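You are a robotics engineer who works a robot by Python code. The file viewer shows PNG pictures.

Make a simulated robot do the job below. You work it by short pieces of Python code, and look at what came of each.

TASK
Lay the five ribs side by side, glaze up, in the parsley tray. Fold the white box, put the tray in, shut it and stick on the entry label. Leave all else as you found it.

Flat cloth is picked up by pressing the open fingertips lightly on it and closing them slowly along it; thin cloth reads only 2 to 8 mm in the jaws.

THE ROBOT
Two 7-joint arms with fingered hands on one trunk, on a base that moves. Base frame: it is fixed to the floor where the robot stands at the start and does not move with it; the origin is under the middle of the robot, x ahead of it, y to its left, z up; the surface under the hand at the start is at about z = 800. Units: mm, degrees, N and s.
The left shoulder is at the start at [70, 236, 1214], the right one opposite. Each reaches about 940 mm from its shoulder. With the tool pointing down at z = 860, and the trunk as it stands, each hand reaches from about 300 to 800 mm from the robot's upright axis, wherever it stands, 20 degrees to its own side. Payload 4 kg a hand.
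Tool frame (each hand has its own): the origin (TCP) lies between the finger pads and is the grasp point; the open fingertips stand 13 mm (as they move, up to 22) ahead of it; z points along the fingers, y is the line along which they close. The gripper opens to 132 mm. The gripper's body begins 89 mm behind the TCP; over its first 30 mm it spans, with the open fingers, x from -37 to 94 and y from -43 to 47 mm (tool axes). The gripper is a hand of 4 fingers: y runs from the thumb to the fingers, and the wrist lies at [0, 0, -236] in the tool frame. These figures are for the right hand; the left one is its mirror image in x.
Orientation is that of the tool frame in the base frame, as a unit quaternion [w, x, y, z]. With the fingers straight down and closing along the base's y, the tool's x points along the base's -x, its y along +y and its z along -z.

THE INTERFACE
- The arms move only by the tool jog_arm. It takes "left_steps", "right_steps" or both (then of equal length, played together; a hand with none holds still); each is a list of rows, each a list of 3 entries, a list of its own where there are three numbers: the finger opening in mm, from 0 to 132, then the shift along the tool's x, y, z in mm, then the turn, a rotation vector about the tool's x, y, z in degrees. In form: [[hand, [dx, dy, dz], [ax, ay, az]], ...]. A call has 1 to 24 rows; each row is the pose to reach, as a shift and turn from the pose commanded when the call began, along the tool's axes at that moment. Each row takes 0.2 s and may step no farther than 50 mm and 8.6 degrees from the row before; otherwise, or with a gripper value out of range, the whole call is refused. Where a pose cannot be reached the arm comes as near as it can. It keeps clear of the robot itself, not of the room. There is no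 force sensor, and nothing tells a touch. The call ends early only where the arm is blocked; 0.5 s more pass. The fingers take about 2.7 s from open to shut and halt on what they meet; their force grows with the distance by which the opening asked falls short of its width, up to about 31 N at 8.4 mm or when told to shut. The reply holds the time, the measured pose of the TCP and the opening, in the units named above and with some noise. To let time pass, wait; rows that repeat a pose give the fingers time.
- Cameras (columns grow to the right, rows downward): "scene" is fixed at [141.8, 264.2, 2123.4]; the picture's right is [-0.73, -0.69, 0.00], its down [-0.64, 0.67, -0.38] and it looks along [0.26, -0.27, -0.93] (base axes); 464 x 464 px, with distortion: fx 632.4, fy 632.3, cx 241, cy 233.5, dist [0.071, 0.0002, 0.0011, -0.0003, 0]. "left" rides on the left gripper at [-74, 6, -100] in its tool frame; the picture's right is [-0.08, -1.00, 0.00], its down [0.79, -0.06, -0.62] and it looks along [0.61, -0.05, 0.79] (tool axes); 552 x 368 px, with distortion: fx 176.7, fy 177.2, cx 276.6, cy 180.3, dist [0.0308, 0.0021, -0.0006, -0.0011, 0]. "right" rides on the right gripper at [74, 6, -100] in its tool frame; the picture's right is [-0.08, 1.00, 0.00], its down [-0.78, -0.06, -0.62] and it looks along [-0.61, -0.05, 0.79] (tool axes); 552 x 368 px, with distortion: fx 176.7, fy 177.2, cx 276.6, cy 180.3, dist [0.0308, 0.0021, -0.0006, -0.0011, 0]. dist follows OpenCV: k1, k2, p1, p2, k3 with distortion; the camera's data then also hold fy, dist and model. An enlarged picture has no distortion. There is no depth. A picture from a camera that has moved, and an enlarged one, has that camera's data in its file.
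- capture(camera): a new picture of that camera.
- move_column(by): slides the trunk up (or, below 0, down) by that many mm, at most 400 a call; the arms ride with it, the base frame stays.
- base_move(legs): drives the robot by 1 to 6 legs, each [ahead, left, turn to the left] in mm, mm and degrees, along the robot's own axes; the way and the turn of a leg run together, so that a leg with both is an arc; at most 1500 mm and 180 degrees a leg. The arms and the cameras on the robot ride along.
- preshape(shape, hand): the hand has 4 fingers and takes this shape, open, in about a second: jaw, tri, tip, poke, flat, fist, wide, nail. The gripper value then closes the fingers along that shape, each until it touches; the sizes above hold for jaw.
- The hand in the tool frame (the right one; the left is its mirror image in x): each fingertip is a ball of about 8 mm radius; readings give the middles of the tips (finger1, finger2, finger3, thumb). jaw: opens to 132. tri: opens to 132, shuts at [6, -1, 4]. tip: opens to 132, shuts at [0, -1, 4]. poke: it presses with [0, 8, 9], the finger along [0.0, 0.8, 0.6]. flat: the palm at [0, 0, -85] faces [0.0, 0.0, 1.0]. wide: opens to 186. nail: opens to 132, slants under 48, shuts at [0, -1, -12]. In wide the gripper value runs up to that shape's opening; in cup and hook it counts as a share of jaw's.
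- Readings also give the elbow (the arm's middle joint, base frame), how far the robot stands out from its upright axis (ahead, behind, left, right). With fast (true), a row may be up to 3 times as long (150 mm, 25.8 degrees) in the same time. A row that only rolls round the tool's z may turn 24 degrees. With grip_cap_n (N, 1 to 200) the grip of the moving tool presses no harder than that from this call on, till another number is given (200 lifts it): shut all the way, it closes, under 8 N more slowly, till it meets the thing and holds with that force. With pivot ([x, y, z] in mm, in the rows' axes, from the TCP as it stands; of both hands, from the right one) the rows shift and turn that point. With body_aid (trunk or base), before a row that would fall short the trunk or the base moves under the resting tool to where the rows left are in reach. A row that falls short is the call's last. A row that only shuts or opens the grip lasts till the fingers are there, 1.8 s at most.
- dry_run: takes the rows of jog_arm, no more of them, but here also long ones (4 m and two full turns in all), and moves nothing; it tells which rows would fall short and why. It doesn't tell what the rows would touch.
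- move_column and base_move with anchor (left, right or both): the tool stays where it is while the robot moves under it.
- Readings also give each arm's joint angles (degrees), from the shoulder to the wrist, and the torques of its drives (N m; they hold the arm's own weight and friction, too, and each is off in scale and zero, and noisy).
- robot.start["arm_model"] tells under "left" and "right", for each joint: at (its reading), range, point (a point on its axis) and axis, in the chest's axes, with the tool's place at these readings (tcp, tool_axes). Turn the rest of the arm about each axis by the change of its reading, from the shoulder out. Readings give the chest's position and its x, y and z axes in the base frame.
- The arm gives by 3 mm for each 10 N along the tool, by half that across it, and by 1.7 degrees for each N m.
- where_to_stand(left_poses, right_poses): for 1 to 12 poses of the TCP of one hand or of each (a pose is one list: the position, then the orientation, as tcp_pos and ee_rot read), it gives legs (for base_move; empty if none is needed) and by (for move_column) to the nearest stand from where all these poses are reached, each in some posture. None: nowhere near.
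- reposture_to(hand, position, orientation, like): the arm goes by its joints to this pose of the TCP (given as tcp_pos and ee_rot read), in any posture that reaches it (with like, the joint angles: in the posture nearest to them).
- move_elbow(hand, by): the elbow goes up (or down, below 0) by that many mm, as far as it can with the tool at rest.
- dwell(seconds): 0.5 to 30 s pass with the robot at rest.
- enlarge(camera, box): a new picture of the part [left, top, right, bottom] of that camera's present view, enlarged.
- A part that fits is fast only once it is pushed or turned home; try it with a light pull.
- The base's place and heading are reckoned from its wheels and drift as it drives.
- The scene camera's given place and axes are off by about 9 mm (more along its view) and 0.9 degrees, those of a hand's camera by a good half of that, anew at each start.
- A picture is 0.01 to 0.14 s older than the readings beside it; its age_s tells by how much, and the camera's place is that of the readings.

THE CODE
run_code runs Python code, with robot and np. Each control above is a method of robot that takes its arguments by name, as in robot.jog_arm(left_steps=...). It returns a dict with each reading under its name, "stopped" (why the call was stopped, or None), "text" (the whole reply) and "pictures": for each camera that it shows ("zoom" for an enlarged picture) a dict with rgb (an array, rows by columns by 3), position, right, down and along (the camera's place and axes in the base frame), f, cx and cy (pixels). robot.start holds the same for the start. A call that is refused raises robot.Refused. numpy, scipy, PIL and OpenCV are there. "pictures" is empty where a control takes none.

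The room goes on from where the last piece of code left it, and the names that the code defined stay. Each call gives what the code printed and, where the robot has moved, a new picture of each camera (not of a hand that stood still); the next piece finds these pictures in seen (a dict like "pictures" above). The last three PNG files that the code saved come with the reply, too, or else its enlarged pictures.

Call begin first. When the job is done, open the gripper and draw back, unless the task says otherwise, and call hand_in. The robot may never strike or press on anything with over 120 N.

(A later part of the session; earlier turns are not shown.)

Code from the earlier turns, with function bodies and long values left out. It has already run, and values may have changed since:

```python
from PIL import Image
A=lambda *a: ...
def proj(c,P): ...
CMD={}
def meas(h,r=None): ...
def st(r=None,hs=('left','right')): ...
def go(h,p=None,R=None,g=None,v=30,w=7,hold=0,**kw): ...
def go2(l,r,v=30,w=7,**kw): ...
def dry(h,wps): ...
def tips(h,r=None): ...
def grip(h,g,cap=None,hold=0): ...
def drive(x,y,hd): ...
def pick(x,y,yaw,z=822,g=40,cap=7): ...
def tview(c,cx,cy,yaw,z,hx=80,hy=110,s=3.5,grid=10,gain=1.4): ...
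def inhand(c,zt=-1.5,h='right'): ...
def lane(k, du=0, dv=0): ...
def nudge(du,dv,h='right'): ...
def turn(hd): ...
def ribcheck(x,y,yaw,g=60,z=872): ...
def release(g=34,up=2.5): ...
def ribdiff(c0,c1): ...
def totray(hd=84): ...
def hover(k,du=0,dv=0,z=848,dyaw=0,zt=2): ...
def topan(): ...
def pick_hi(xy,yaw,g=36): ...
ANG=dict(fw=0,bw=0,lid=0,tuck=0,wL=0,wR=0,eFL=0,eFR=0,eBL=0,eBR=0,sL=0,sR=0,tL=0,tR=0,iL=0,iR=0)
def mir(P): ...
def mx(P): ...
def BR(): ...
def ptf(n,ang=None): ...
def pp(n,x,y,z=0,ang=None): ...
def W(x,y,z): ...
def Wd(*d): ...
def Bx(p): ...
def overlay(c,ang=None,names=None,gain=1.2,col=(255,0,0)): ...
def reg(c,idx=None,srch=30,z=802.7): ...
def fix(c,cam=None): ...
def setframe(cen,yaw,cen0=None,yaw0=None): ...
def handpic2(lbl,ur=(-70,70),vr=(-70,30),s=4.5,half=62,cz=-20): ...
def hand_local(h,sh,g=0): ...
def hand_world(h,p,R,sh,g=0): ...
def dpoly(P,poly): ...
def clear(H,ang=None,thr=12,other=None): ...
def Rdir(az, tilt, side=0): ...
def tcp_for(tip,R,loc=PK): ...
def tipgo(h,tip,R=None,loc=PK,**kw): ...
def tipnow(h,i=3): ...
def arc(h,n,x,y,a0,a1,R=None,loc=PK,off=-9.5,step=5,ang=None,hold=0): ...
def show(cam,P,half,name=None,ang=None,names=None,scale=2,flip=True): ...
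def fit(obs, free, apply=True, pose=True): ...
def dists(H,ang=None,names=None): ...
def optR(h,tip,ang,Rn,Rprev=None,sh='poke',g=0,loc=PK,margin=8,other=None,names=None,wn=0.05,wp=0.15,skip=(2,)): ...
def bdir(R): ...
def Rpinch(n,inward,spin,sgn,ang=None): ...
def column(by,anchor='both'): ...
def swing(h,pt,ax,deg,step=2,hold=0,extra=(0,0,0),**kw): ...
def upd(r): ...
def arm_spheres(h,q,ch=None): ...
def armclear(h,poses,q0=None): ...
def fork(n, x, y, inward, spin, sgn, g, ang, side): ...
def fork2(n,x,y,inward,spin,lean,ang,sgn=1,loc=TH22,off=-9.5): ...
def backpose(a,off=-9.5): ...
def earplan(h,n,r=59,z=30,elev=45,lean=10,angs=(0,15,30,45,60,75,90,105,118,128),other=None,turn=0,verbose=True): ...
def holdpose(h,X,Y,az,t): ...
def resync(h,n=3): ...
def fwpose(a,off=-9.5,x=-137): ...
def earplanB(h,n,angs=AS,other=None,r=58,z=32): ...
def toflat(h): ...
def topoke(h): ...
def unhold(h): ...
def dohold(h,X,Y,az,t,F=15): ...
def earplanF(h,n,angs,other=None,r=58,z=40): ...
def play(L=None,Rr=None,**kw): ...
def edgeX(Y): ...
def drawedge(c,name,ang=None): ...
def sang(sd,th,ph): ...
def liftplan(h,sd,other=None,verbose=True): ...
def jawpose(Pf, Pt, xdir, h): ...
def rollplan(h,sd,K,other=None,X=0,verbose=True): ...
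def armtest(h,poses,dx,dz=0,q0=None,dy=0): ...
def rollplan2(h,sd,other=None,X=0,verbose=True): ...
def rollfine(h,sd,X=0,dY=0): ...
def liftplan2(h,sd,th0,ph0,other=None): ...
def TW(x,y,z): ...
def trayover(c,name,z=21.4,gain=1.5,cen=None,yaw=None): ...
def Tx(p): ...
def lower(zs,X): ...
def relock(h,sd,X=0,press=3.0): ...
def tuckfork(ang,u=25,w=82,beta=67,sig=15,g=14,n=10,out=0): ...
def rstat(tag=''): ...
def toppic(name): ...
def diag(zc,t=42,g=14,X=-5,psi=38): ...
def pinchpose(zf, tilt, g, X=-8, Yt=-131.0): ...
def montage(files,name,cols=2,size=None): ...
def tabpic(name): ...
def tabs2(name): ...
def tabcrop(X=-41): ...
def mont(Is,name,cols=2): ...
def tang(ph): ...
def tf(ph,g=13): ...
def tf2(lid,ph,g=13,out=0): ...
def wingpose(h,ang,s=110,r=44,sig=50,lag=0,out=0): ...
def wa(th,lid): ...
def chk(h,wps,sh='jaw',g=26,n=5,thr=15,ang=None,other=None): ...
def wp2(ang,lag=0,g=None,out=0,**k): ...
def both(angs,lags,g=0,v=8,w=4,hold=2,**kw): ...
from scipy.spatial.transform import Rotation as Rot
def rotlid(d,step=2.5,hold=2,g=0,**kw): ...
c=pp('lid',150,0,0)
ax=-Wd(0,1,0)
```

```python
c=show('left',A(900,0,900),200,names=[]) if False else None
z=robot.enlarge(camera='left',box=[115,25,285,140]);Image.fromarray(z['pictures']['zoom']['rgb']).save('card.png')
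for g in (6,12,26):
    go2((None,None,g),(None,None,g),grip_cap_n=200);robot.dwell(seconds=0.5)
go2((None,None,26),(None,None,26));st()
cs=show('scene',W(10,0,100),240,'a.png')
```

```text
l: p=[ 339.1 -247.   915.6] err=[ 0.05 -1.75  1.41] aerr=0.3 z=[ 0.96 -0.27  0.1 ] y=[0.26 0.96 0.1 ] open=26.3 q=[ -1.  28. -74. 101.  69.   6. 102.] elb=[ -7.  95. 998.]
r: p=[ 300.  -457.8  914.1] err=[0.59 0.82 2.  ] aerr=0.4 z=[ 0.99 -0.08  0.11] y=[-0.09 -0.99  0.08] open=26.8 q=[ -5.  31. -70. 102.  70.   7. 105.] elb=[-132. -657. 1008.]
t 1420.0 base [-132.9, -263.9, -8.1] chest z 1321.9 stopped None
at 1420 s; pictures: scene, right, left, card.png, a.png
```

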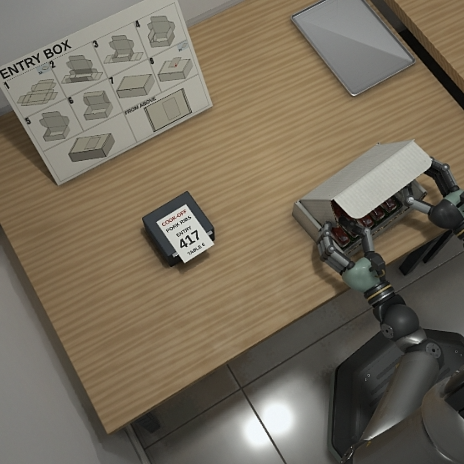

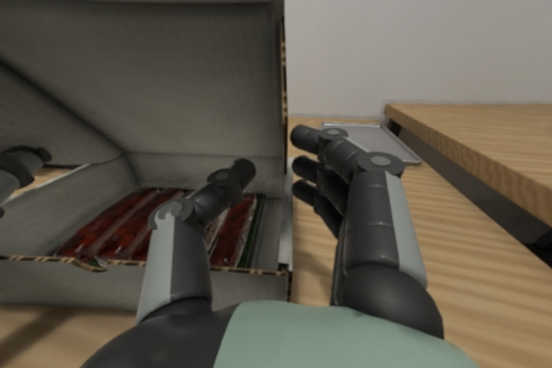

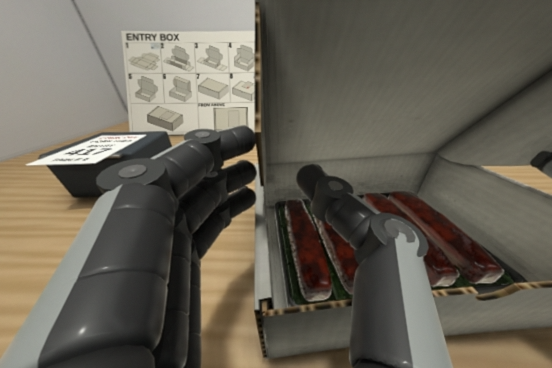

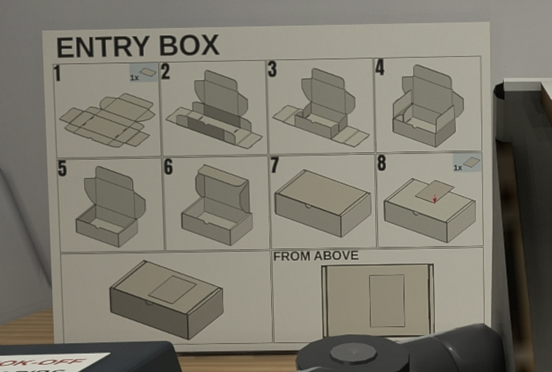

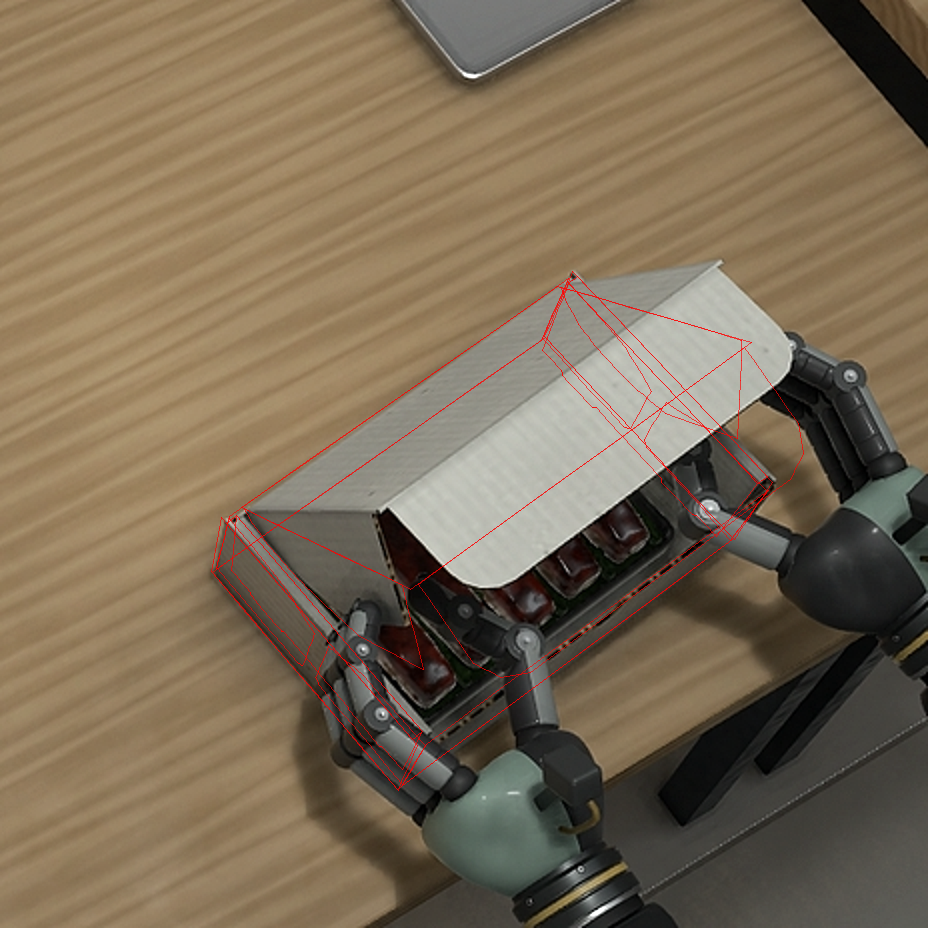

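```python
ANG.update({'lid':30,'wL':85,'wR':85})
cl=show('left',pp('wL',215,150),70,'b.png',names=['wL','tL']);cr=show('right',pp('wR',215,-150),70,'c.png',names=['wR','tR'])
cs=show('scene',W(20,110,100),100,'a.png',names=['wL','tL','lid'])
```

```text
at 1420 s; pictures: b.png, c.png, a.png
```

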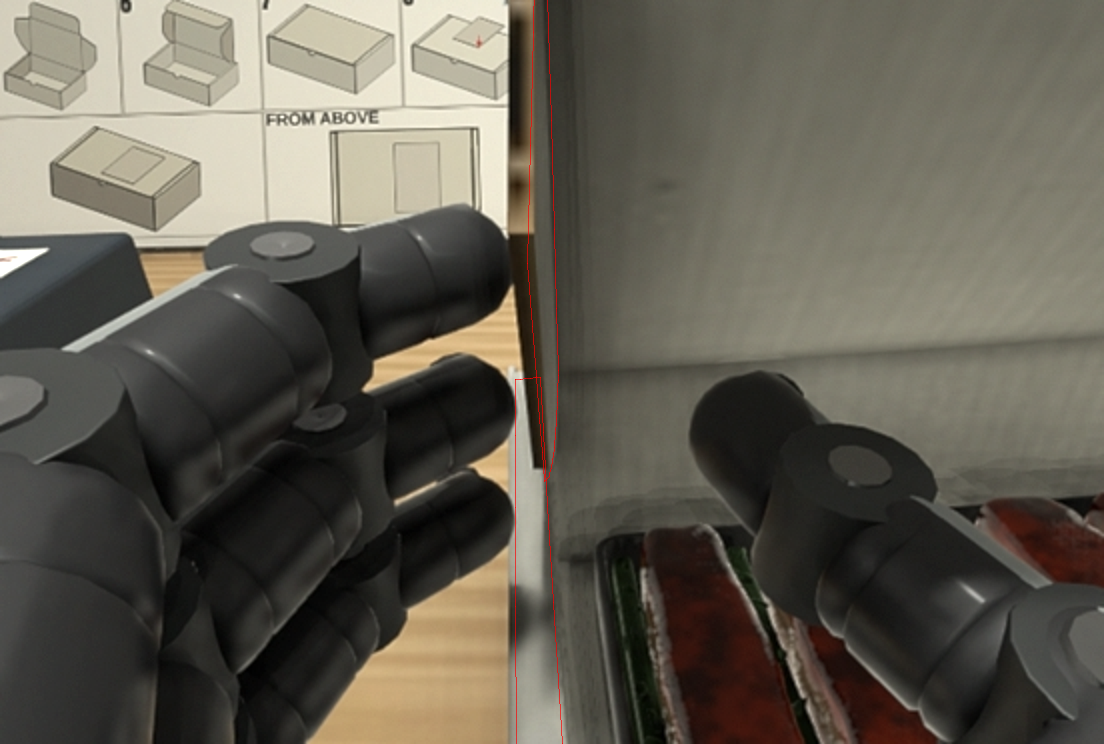

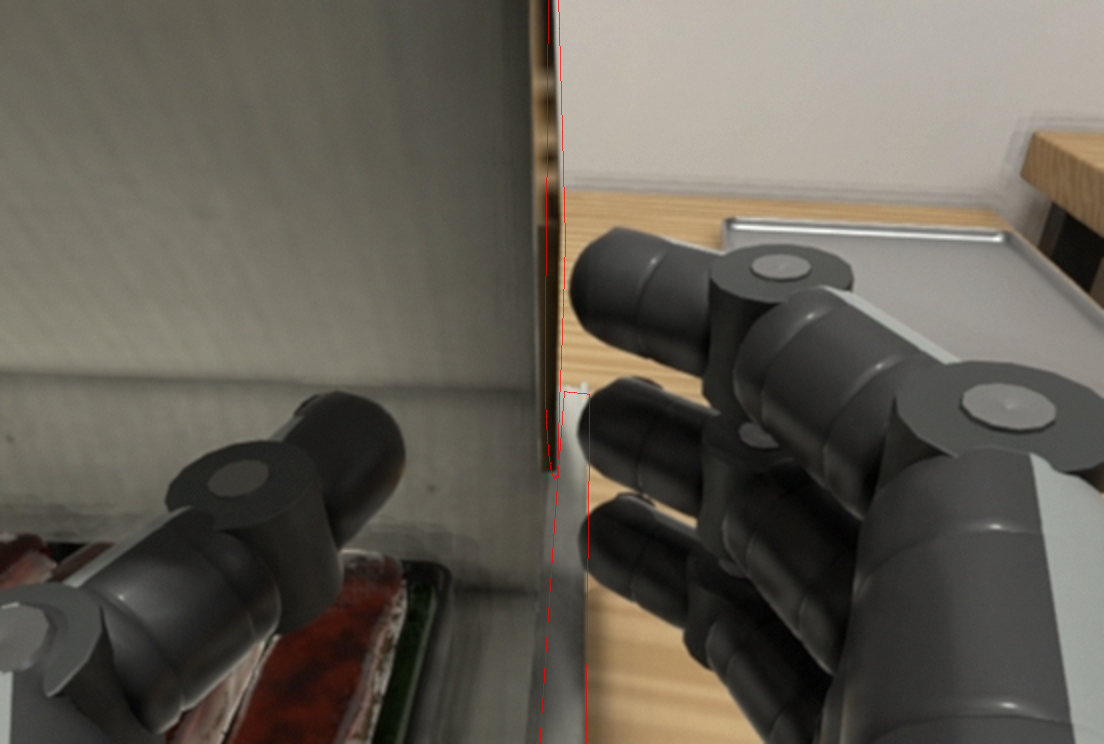

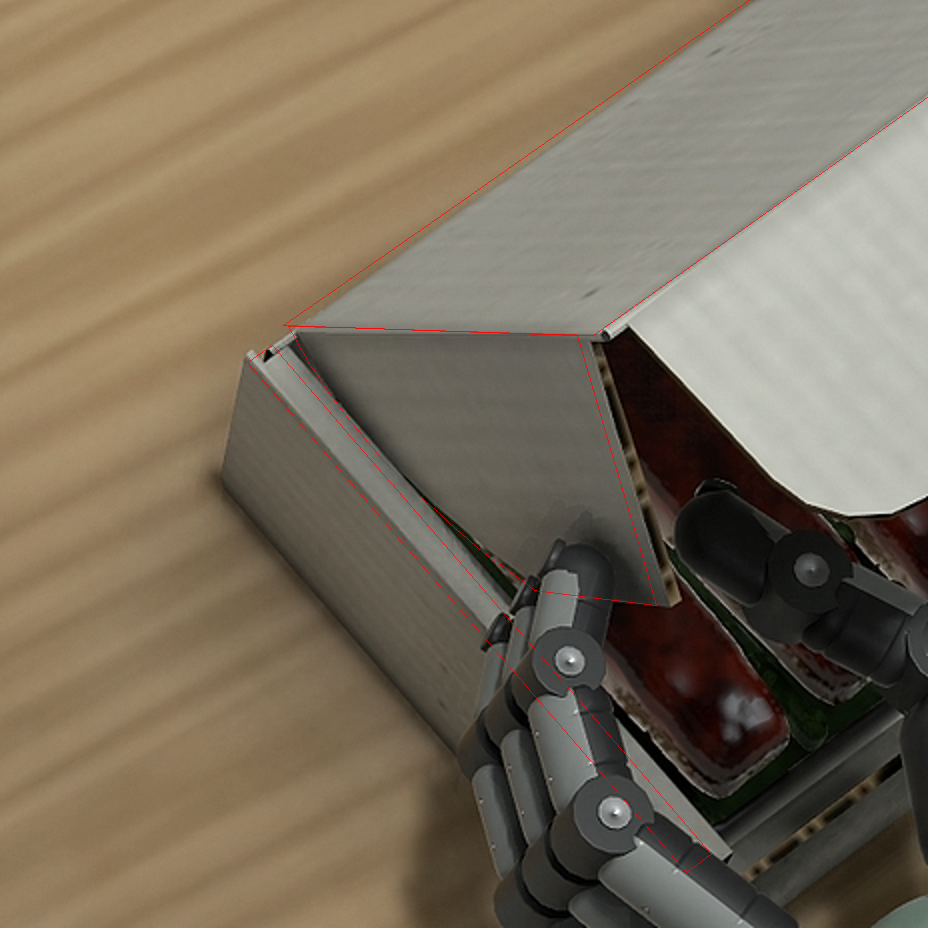

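```python
go2((None,None,36),(None,None,36));robot.dwell(seconds=0.5)
cl=show('left',pp('wL',215,150),70,'a.png',names=[])
l0=ANG['lid'];rotlid(-15,g=36);ANG['lid']=l0
for h in ('left','right'):
    n='wL' if h=='left' else 'wR';Rn,t=ptf(n);print(h,((tips(h)-t)@Rn-A(150,0,0)).round(1).tolist())
cl=show('left',pp('wL',215,150),70,'b.png',names=['wL','tL']);cr=show('right',pp('wR',215,-150),70,'c.png',names=['wR','tR'])
```

```text
left [[120.2, 132.6, -18.7], [102.0, 147.6, -20.2], [85.3, 161.6, -19.8], [102.6, 150.8, 33.6]]
right [[122.7, -137.9, -19.6], [103.9, -153.0, -19.2], [85.9, -168.0, -19.8], [104.2, -156.0, 33.4]]
at 1423 s; pictures: scene, right, left, a.png, b.png, c.png
```

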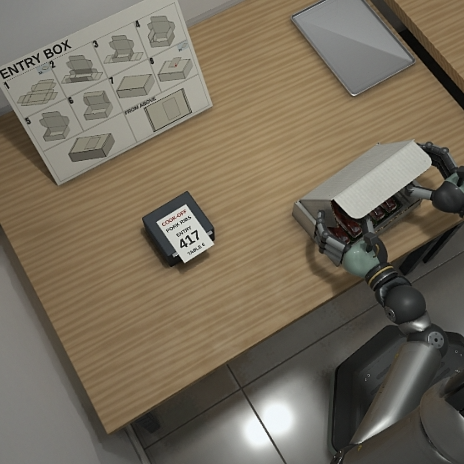

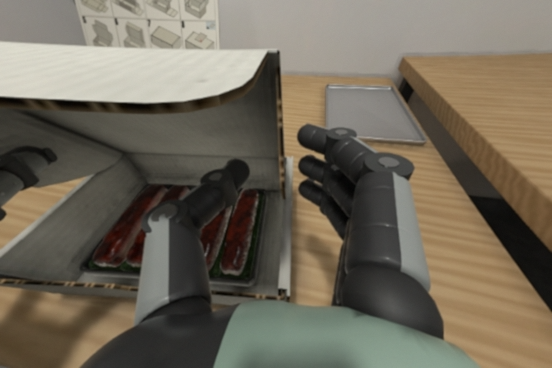

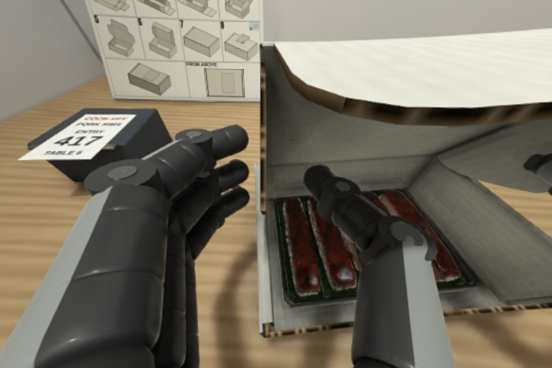

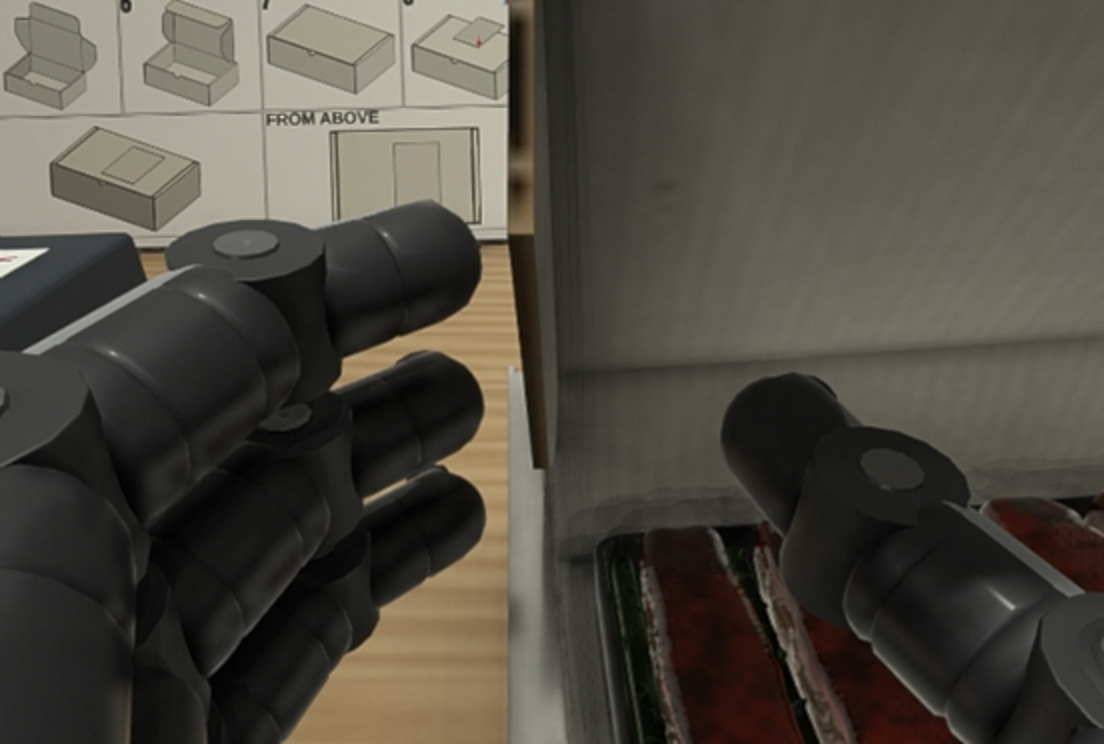

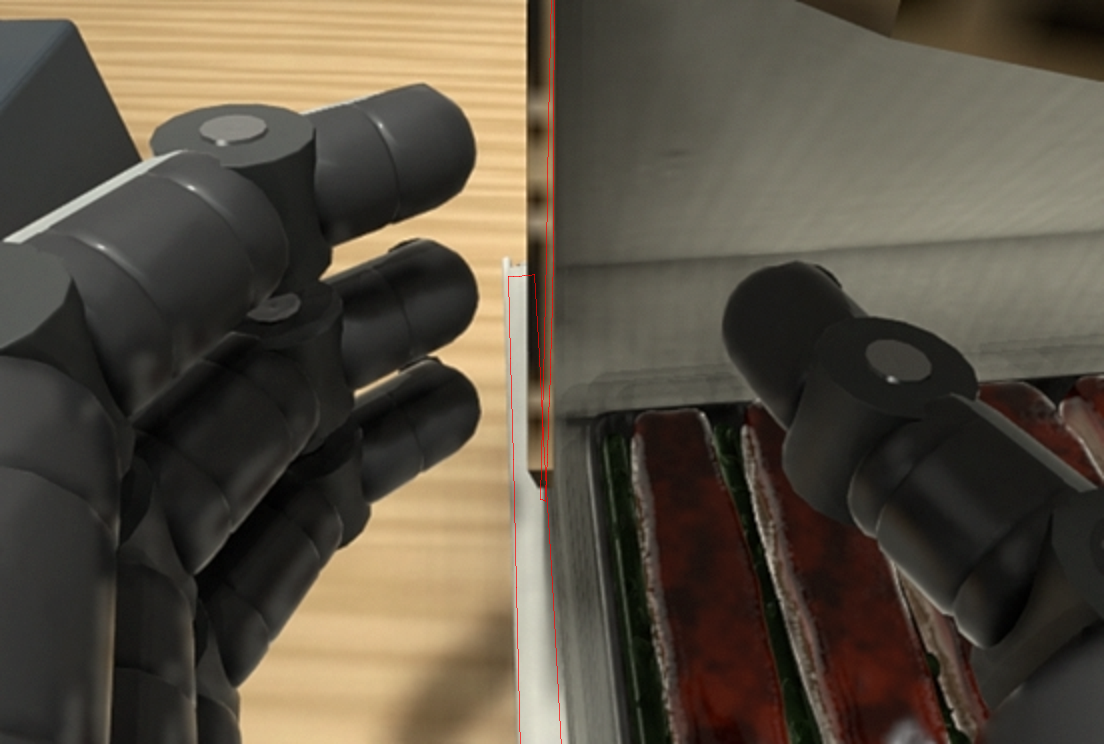

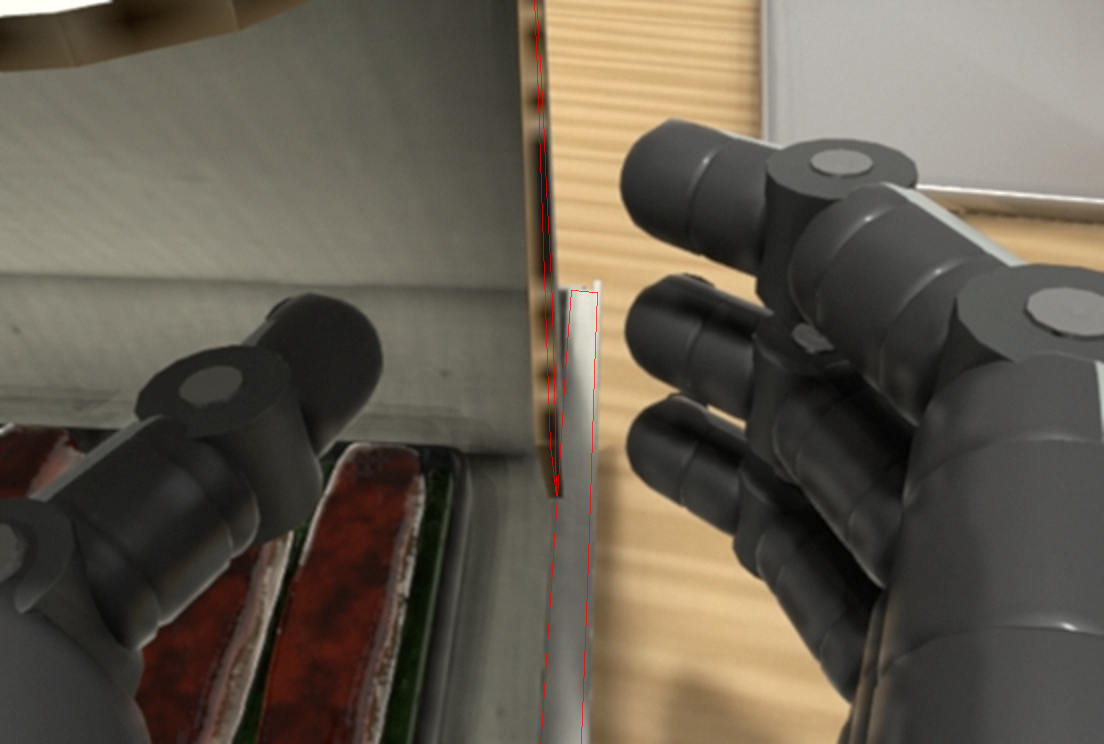

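```python
Rl,_=ptf('lid');U=Rl[:,0];Nn=Rl[:,2]
go2((CMD['left'][0]+U*6-Nn*1+Wd(0,2,0),None,36),(CMD['right'][0]+U*6-Nn*6+Wd(0,-1,0),None,36),v=5)
go2((None,None,14),(None,None,14));robot.dwell(seconds=0.5)
go2((None,None,0),(None,None,0),grip_cap_n=12);robot.dwell(seconds=1.5);go2((None,None,0),(None,None,0));st()
for h in ('left','right'):
    n='wL' if h=='left' else 'wR';Rn,t=ptf(n);print(h,((tips(h)-t)@Rn-A(150,0,0)).round(1).tolist(),Bx(tips(h))[[1,3]].round(1).tolist())
c=pp('lid',150,0,0);ax=-Wd(0,1,0)
for d in (18,22):
    Q=Rot.from_rotvec(ax*np.radians(d)).as_matrix();a={'lid':ANG['lid']+d}
    for h in ('left','right'):
        p,R=meas(h);P=(c+Q@(p-c),Q@R);print(d,h,clear(hand_world(h,*P,'jaw',2),a,thr=18),armclear(h,[P]))
```

```text
l: p=[ 351.8 -245.5  947.1] err=[ 0.63 -0.31  1.5 ] aerr=0.2 z=[ 0.95 -0.27 -0.16] y=[0.28 0.96 0.07] open=2.4 q=[ -0.  32. -70. 119.  65. -17.  92.] elb=[   2.  116. 1012.]
r: p=[ 315.6 -462.7  948.1] err=[ 0.69 -0.55  0.65] aerr=0.1 z=[ 0.98 -0.08 -0.16] y=[-0.07 -1.    0.06] open=2.4 q=[ -4.  36. -67. 122.  66. -17.  94.] elb=[-131. -686. 1022.]
t 1429.2 base [-132.9, -263.9, -8.1] chest z 1321.0 stopped None
left [[125.2, 132.4, -9.5], [107.6, 146.9, -7.7], [89.1, 162.2, -6.9], [109.4, 150.9, 9.6]] [[-8.7, 121.4, 146.5], [-14.3, 104.5, 145.2]]
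right [[126.3, -132.0, -5.3], [108.8, -147.5, -5.3], [92.0, -163.0, -4.9], [110.6, -150.9, 10.7]] [[-10.0, -119.0, 147.1], [-15.0, -103.4, 146.2]]
18 left lid/ftip:13 wL/ftip:-4 wL/finger:12 wL/ttip:4 wL/thumb:9 eFL/ftip:18 sL/ftip:11 sL/finger:16 tL/ftip:11 tL/finger:16 iL/ftip:12 ['q=[ -1.  27. -73.  98.  70.  10. 104.] e=0 m=14 skewer=621 table2=475 box/table=105']
18 right lid/ftip:14 wR/ftip:-5 wR/finger:11 wR/ttip:6 wR/thumb:12 eFR/ftip:17 sR/ftip:11 sR/finger:15 tR/ftip:11 tR/finger:15 iR/ftip:12 ['q=[ -5.  30. -69. 100.  71.  10. 106.] e=0 m=13 skewer=373 table2=204 box/table=85']
22 left fw/thumb:9 lid/ftip:13 wL/ftip:-4 wL/finger:12 wL/ttip:4 wL/thumb:9 eFL/ftip:11 eFL/finger:17 sL/ftip:4 sL/finger:11 tL/ftip:4 tL/finger:11 iL/ftip:5 iL/finger:17 ['q=[ -1.  25. -73.  91.  72.  15. 107.] e=0 m=12 skewer=620 table2=474 box/table=95']
22 right fw/thumb:10 lid/ftip:14 wR/ftip:-5 wR/finger:11 wR/ttip:6 wR/thumb:12 eFR/ftip:10 eFR/finger:15 sR/ftip:4 sR/finger:9 tR/ftip:4 tR/finger:9 iR/ftip:5 iR/finger:14 ['q=[ -4.  27. -69.  93.  73.  16. 110.] e=0 m=11 skewer=377 table2=204 box/table=73']
at 1429 s; pictures: scene, right, left
```

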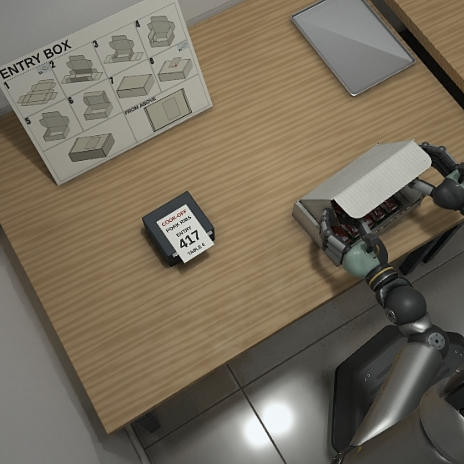

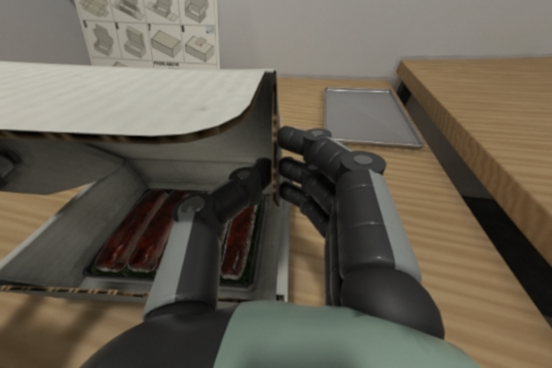

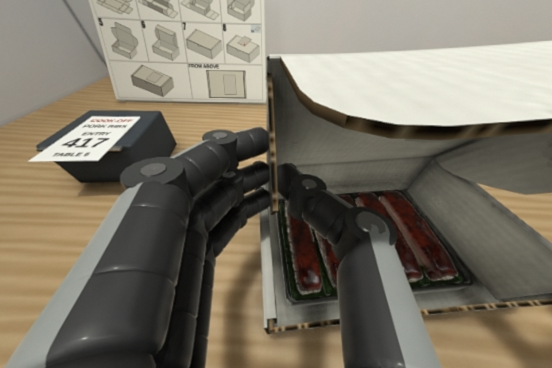

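```python
go2((CMD['left'][0]+Wd(0,-2,0),None,0),(CMD['right'][0]+Wd(0,2,0),None,0),v=2)
rotlid(21,step=2);st()
go2((CMD['left'][0]+Wd(0,6,0),None,0),(CMD['right'][0]+Wd(0,-6,0),None,0),v=2);go2((None,None,0),(None,None,0))
print(Bx(tips('left'))[[1,3]].round(1).tolist(),Bx(tips('right'))[[1,3]].round(1).tolist())
cs=show('scene',W(10,0,100),240,'a.png')
for g in (6,24): grip('left',g,cap=200,hold=2)
cs=show('scene',W(10,0,100),240,'b.png')
for g in (6,24): grip('right',g,cap=200,hold=2)
cs=show('scene',W(10,0,100),240,'c.png')
```

```text
l: p=[ 331.4 -243.5  909.7] err=[0.07 0.5  2.22] aerr=0.1 z=[ 0.94 -0.26  0.2 ] y=[0.24 0.96 0.11] open=1.7 q=[ -3.  25. -72.  94.  70.  15. 105.] elb=[-19.  77. 994.]
r: p=[ 294.3 -456.7  911.2] err=[-0.83  0.21  2.37] aerr=0.3 z=[ 0.98 -0.07  0.21] y=[-0.09 -0.99  0.08] open=1.7 q=[ -7.  28. -66.  96.  70.  16. 108.] elb=[-144. -637. 1002.]
t 1432.9 base [-132.9, -263.9, -8.2] chest z 1320.1 stopped None
[[-31.4, 122.1, 110.7], [-34.8, 105.7, 107.9]] [[-31.6, -120.9, 111.4], [-35.0, -104.0, 109.8]]
at 1439 s; pictures: scene, right, left, a.png, b.png, c.png
```

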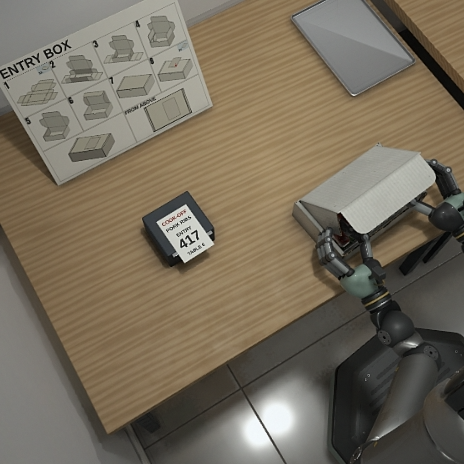

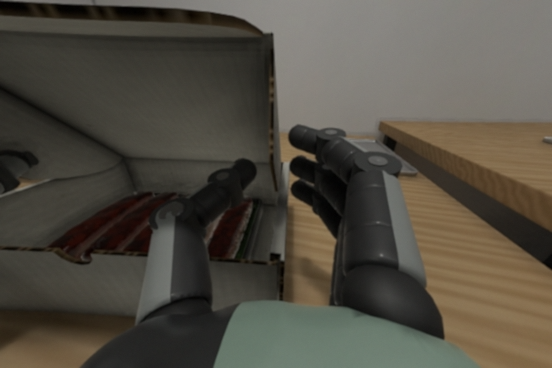

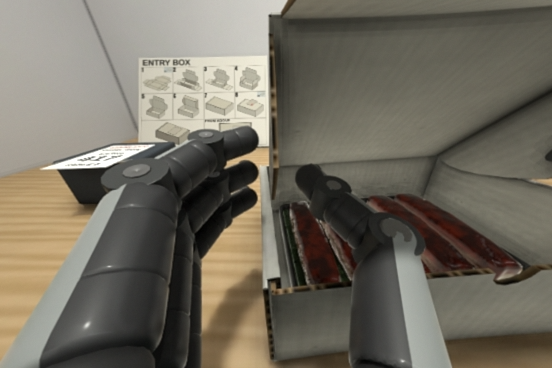

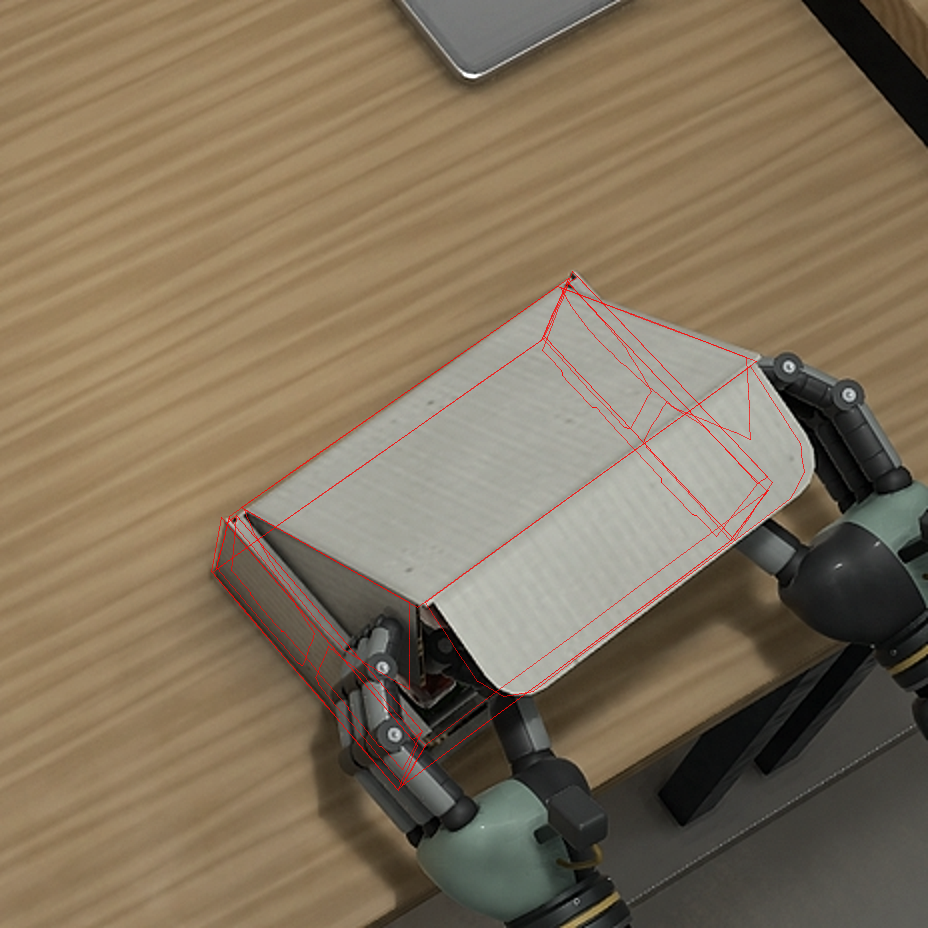

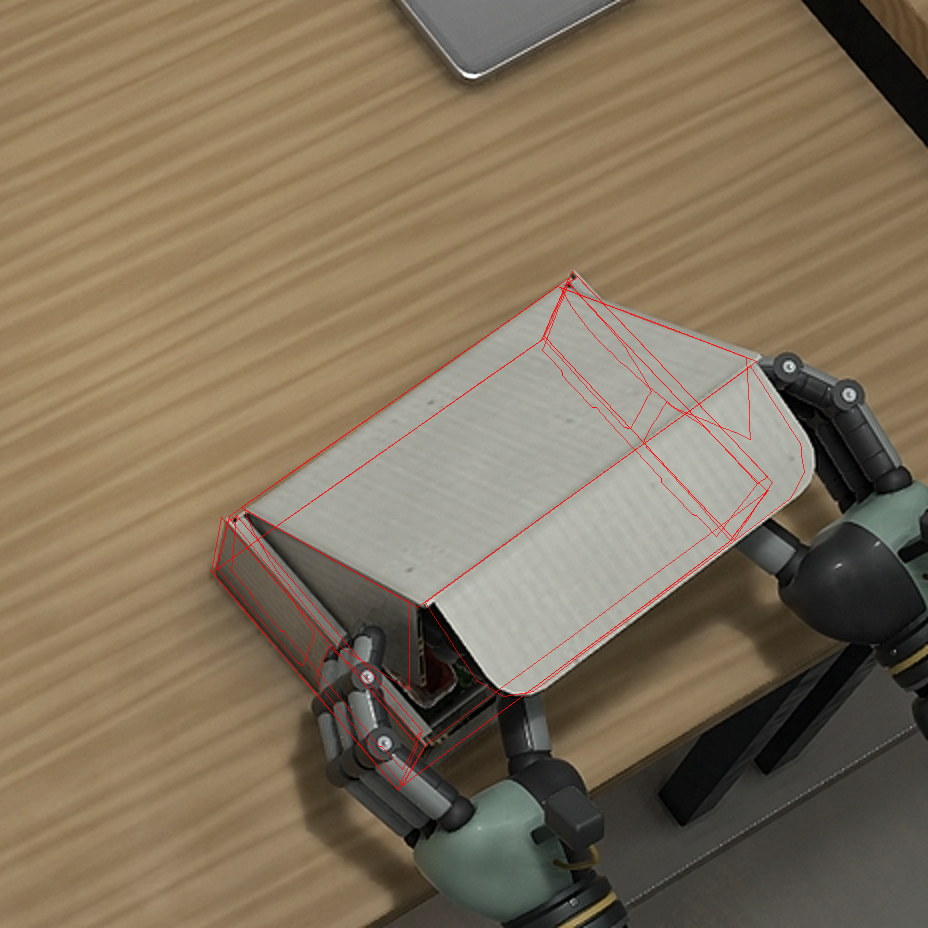

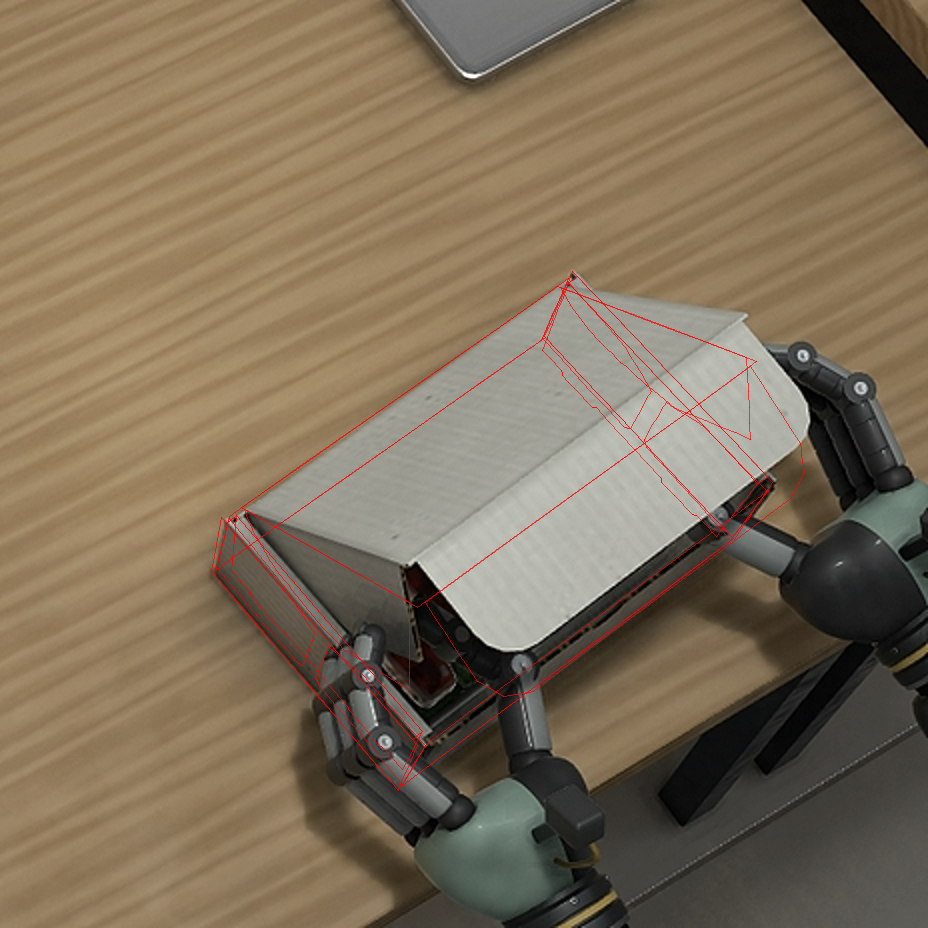

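```python
cs=show('scene',W(10,0,100),240)
fit([(cs,'lid',(302,-110.5),(745,316)),(cs,'lid',(302,110.5),(406,565)),(cs,'tuck',(361,-99),(809,415)),(cs,'tuck',(367.5,-85),(798,440)),(cs,'tuck',(367.5,85),(532,645)),(cs,'sL',(78.5,193.5),(227,516)),(cs,'sR',(78.5,-193.5),(575,272)),(cs,'base',(78.5,121.5),(213,572))],['lid','tuck'])
ANG.update({'wL':87,'wR':87})
WP={}
for h,sy in (('left',1),('right',-1)):
    p,R=CMD[h];WP[h]=[(p+Wd(-50,0,6),R),(p+Wd(-60,sy*100,10),R)]
    chk(h,WP[h],g=24,n=3,thr=14);print(dry(h,WP[h])[:200])
```

```text
box [ 348.41 -358.94] -8.92 {'lid': np.float64(41.3), 'tuck': np.float64(50.7)} res [0.1 1.1 0.9 1.1 3.2 1.7 0.8 1. ]
l [-51. 117. 109.] q=[ -4.  26. -72.  95.  71.  16. 106.] e=0 m=13 skewer=631 table2=481 box/table=113 | wL/ftip:12 wL/ttip:10 sL/ftip:14 tL/ftip:14
l [-68. 117. 111.] q=[ -6.  27. -73.  96.  72.  17. 105.] e=0 m=12 skewer=638 table2=484 box/table=129 | 
l [-85. 117. 113.] q=[ -7.  27. -74.  98.  74.  18. 104.] e=0 m=10 skewer=645 table2=488 box/table=146 | 
l [-88. 150. 114.] q=[ -8.  32. -73. 100.  74.  18. 107.] e=0 m=10 skewer=676 table2=521 box/table=152 | 
l [-91. 184. 116.] q=[ -9.  36. -72. 101.  75.  18. 110.] e=0 m=9 skewer=708 table2=554 box/table=159 | 
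l [-95. 217. 117.] q=[-10.  41. -71. 102.  76.  19. 114.] e=0 m=8 skewer=740 table2=588 box/table=166 | 
every row is in reach
left fingertips at the last pose, as now bent (base frame): [[293.0, -114.0, 945.0], [298.0, -113.0, 923.0], [303.0, -112.0, 901.0], [287.0, -153.0, 918.0]]
r [ -54. -111.  110.] q=[ -9.  28. -67.  97.  71.  17. 108.] e=0 m=13 skewer=395 table2=218 box/table=91 | wR/ftip:8 sR/ftip:11 tR/ftip:11
r [ -71. -111.  112.] q=[-10.  29. -68.  98.  72.  18. 107.] e=0 m=12 skewer=402 table2=224 box/table=107 | wR/ftip:13 sR/ftip:13 tR/ftip:13
r [ -87. -111.  114.] q=[-12.  29. -68. 100.  74.  20. 106.] e=0 m=10 skewer=410 table2=231 box/table=123 | 
r [ -91. -144.  116.] q=[-13.  34. -67. 101.  74.  20. 109.] e=0 m=10 skewer=393 table2=203 box/table=124 | 
r [ -94. -178.  117.] q=[-14.  38. -66. 102.  75.  20. 113.] e=0 m=9 skewer=371 table2=177 box/table=124 | 
r [ -97. -211.  118.] q=[-16.  42. -65. 103.  76.  20. 117.] e=0 m=8 skewer=351 table2=152 box/table=125 | 
every row is in reach
right fingertips at the last pose, as now bent (base frame): [[218.0, -571.0, 946.0], [223.0, -573.0, 923.0], [228.0, -575.0, 901.0], [225.0, -531.0, 919.0]]
at 1439 s; pictures: scene, 2218_zoom.png
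```

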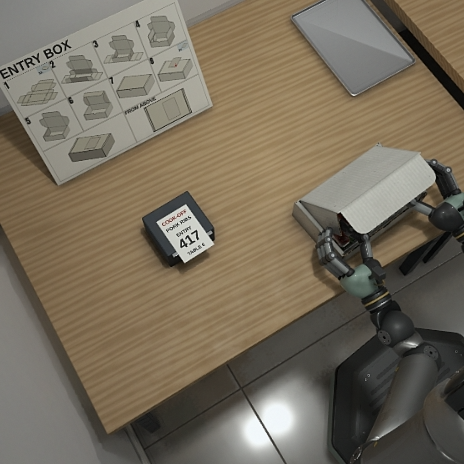

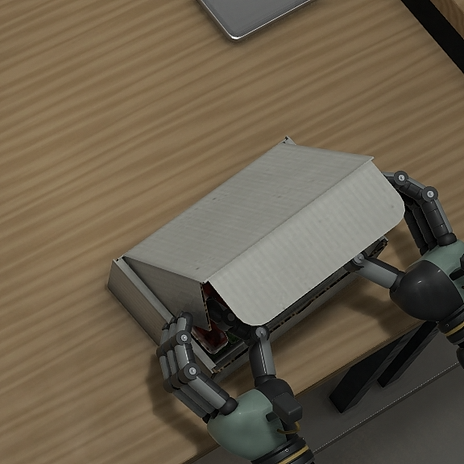

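```python
go2((*WP['left'][0],24),(*WP['right'][0],24),v=10)
c=show('left',W(0,-60,45),110,names=[]);Image.fromarray(np.clip((c['rgb']/255.)**0.7*300,0,255).astype(np.uint8)).save('a.png')
c=show('right',W(0,60,45),110,names=[]);Image.fromarray(np.clip((c['rgb']/255.)**0.7*300,0,255).astype(np.uint8)).save('b.png')
go2((*WP['left'][1],24),(*WP['right'][1],24),v=20);st()
cs=show('scene',W(10,0,100),220,'c.png')
```

```text
l: p=[ 288.8 -130.5  921.4] err=[ 0.28 -0.52  3.92] aerr=0.2 z=[ 0.94 -0.26  0.2 ] y=[0.24 0.96 0.11] open=23.0 q=[-17.  39. -62. 104.  69.  22. 111.] elb=[ -69.  164. 1047.]
r: p=[ 219.6 -552.3  921.5] err=[0.22 0.02 2.67] aerr=0.5 z=[ 0.98 -0.07  0.21] y=[-0.09 -0.99  0.09] open=25.0 q=[-22.  40. -55. 104.  69.  24. 115.] elb=[-216. -698. 1056.]
t 1442.6 base [-132.9, -263.9, -8.1] chest z 1321.0 stopped None
at 1443 s; pictures: scene, right, left, a.png, b.png, c.png
```

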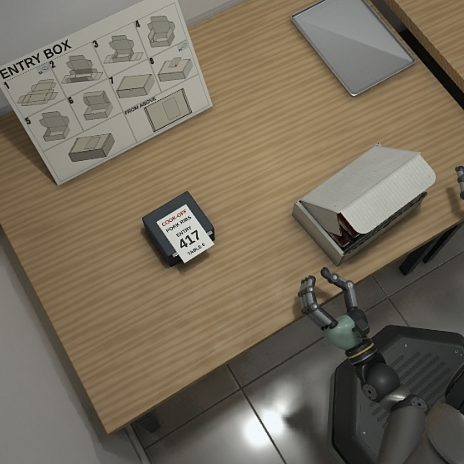

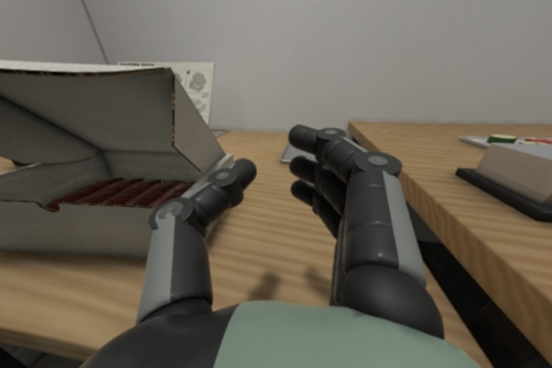

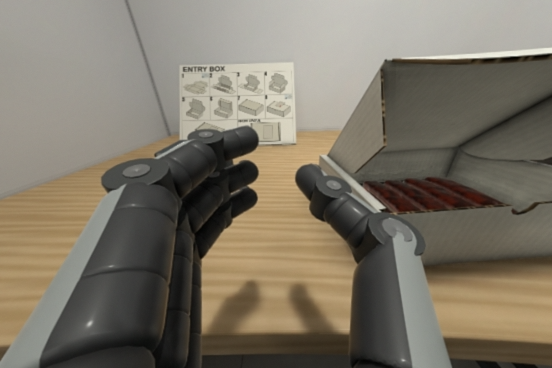

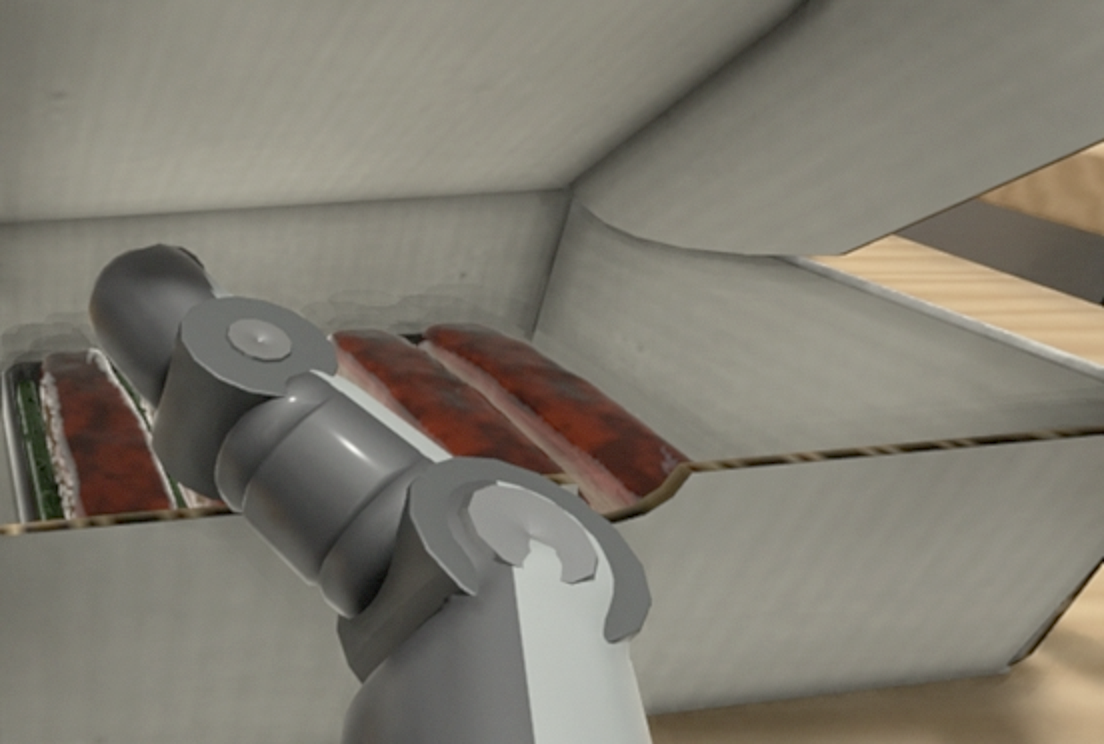

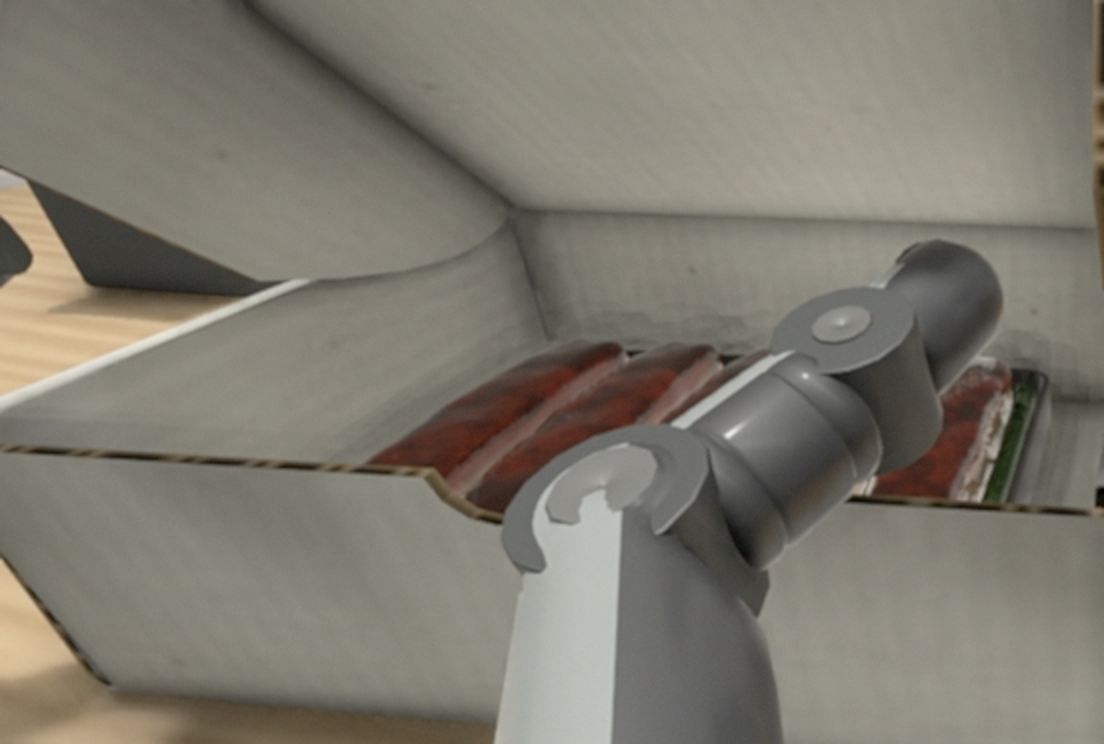

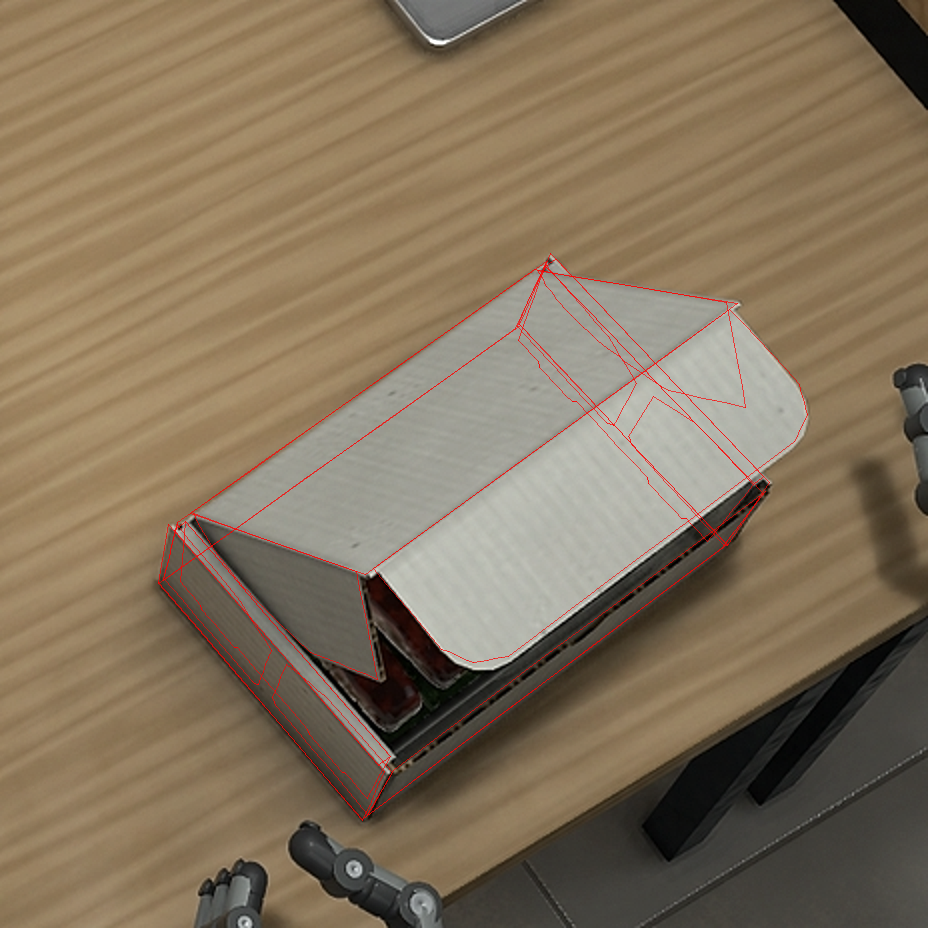

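```python
c=show('scene',W(-70,70,30),55,names=[],scale=2)
I=Image.fromarray(np.clip((c['rgb']/255.)**0.6*300,0,255).astype(np.uint8));from PIL import ImageDraw
d=ImageDraw.Draw(I)
for X,col in((-62,'yellow'),(-66,'cyan'),(-70,'lime'),(-74,'red')):
    uv=proj(c,np.array([W(X,y,24) for y in (20,40)]));d.line([tuple(u) for u in uv],fill=col,width=1)
    uv=proj(c,np.array([W(X,y,24) for y in (70,80)]));d.line([tuple(u) for u in uv],fill=col,width=1)
I.save('a.png');print(Bx(c['position']))
```

```text
[-301.05  574.67 1324.75]
at 1443 s; pictures: a.png
```

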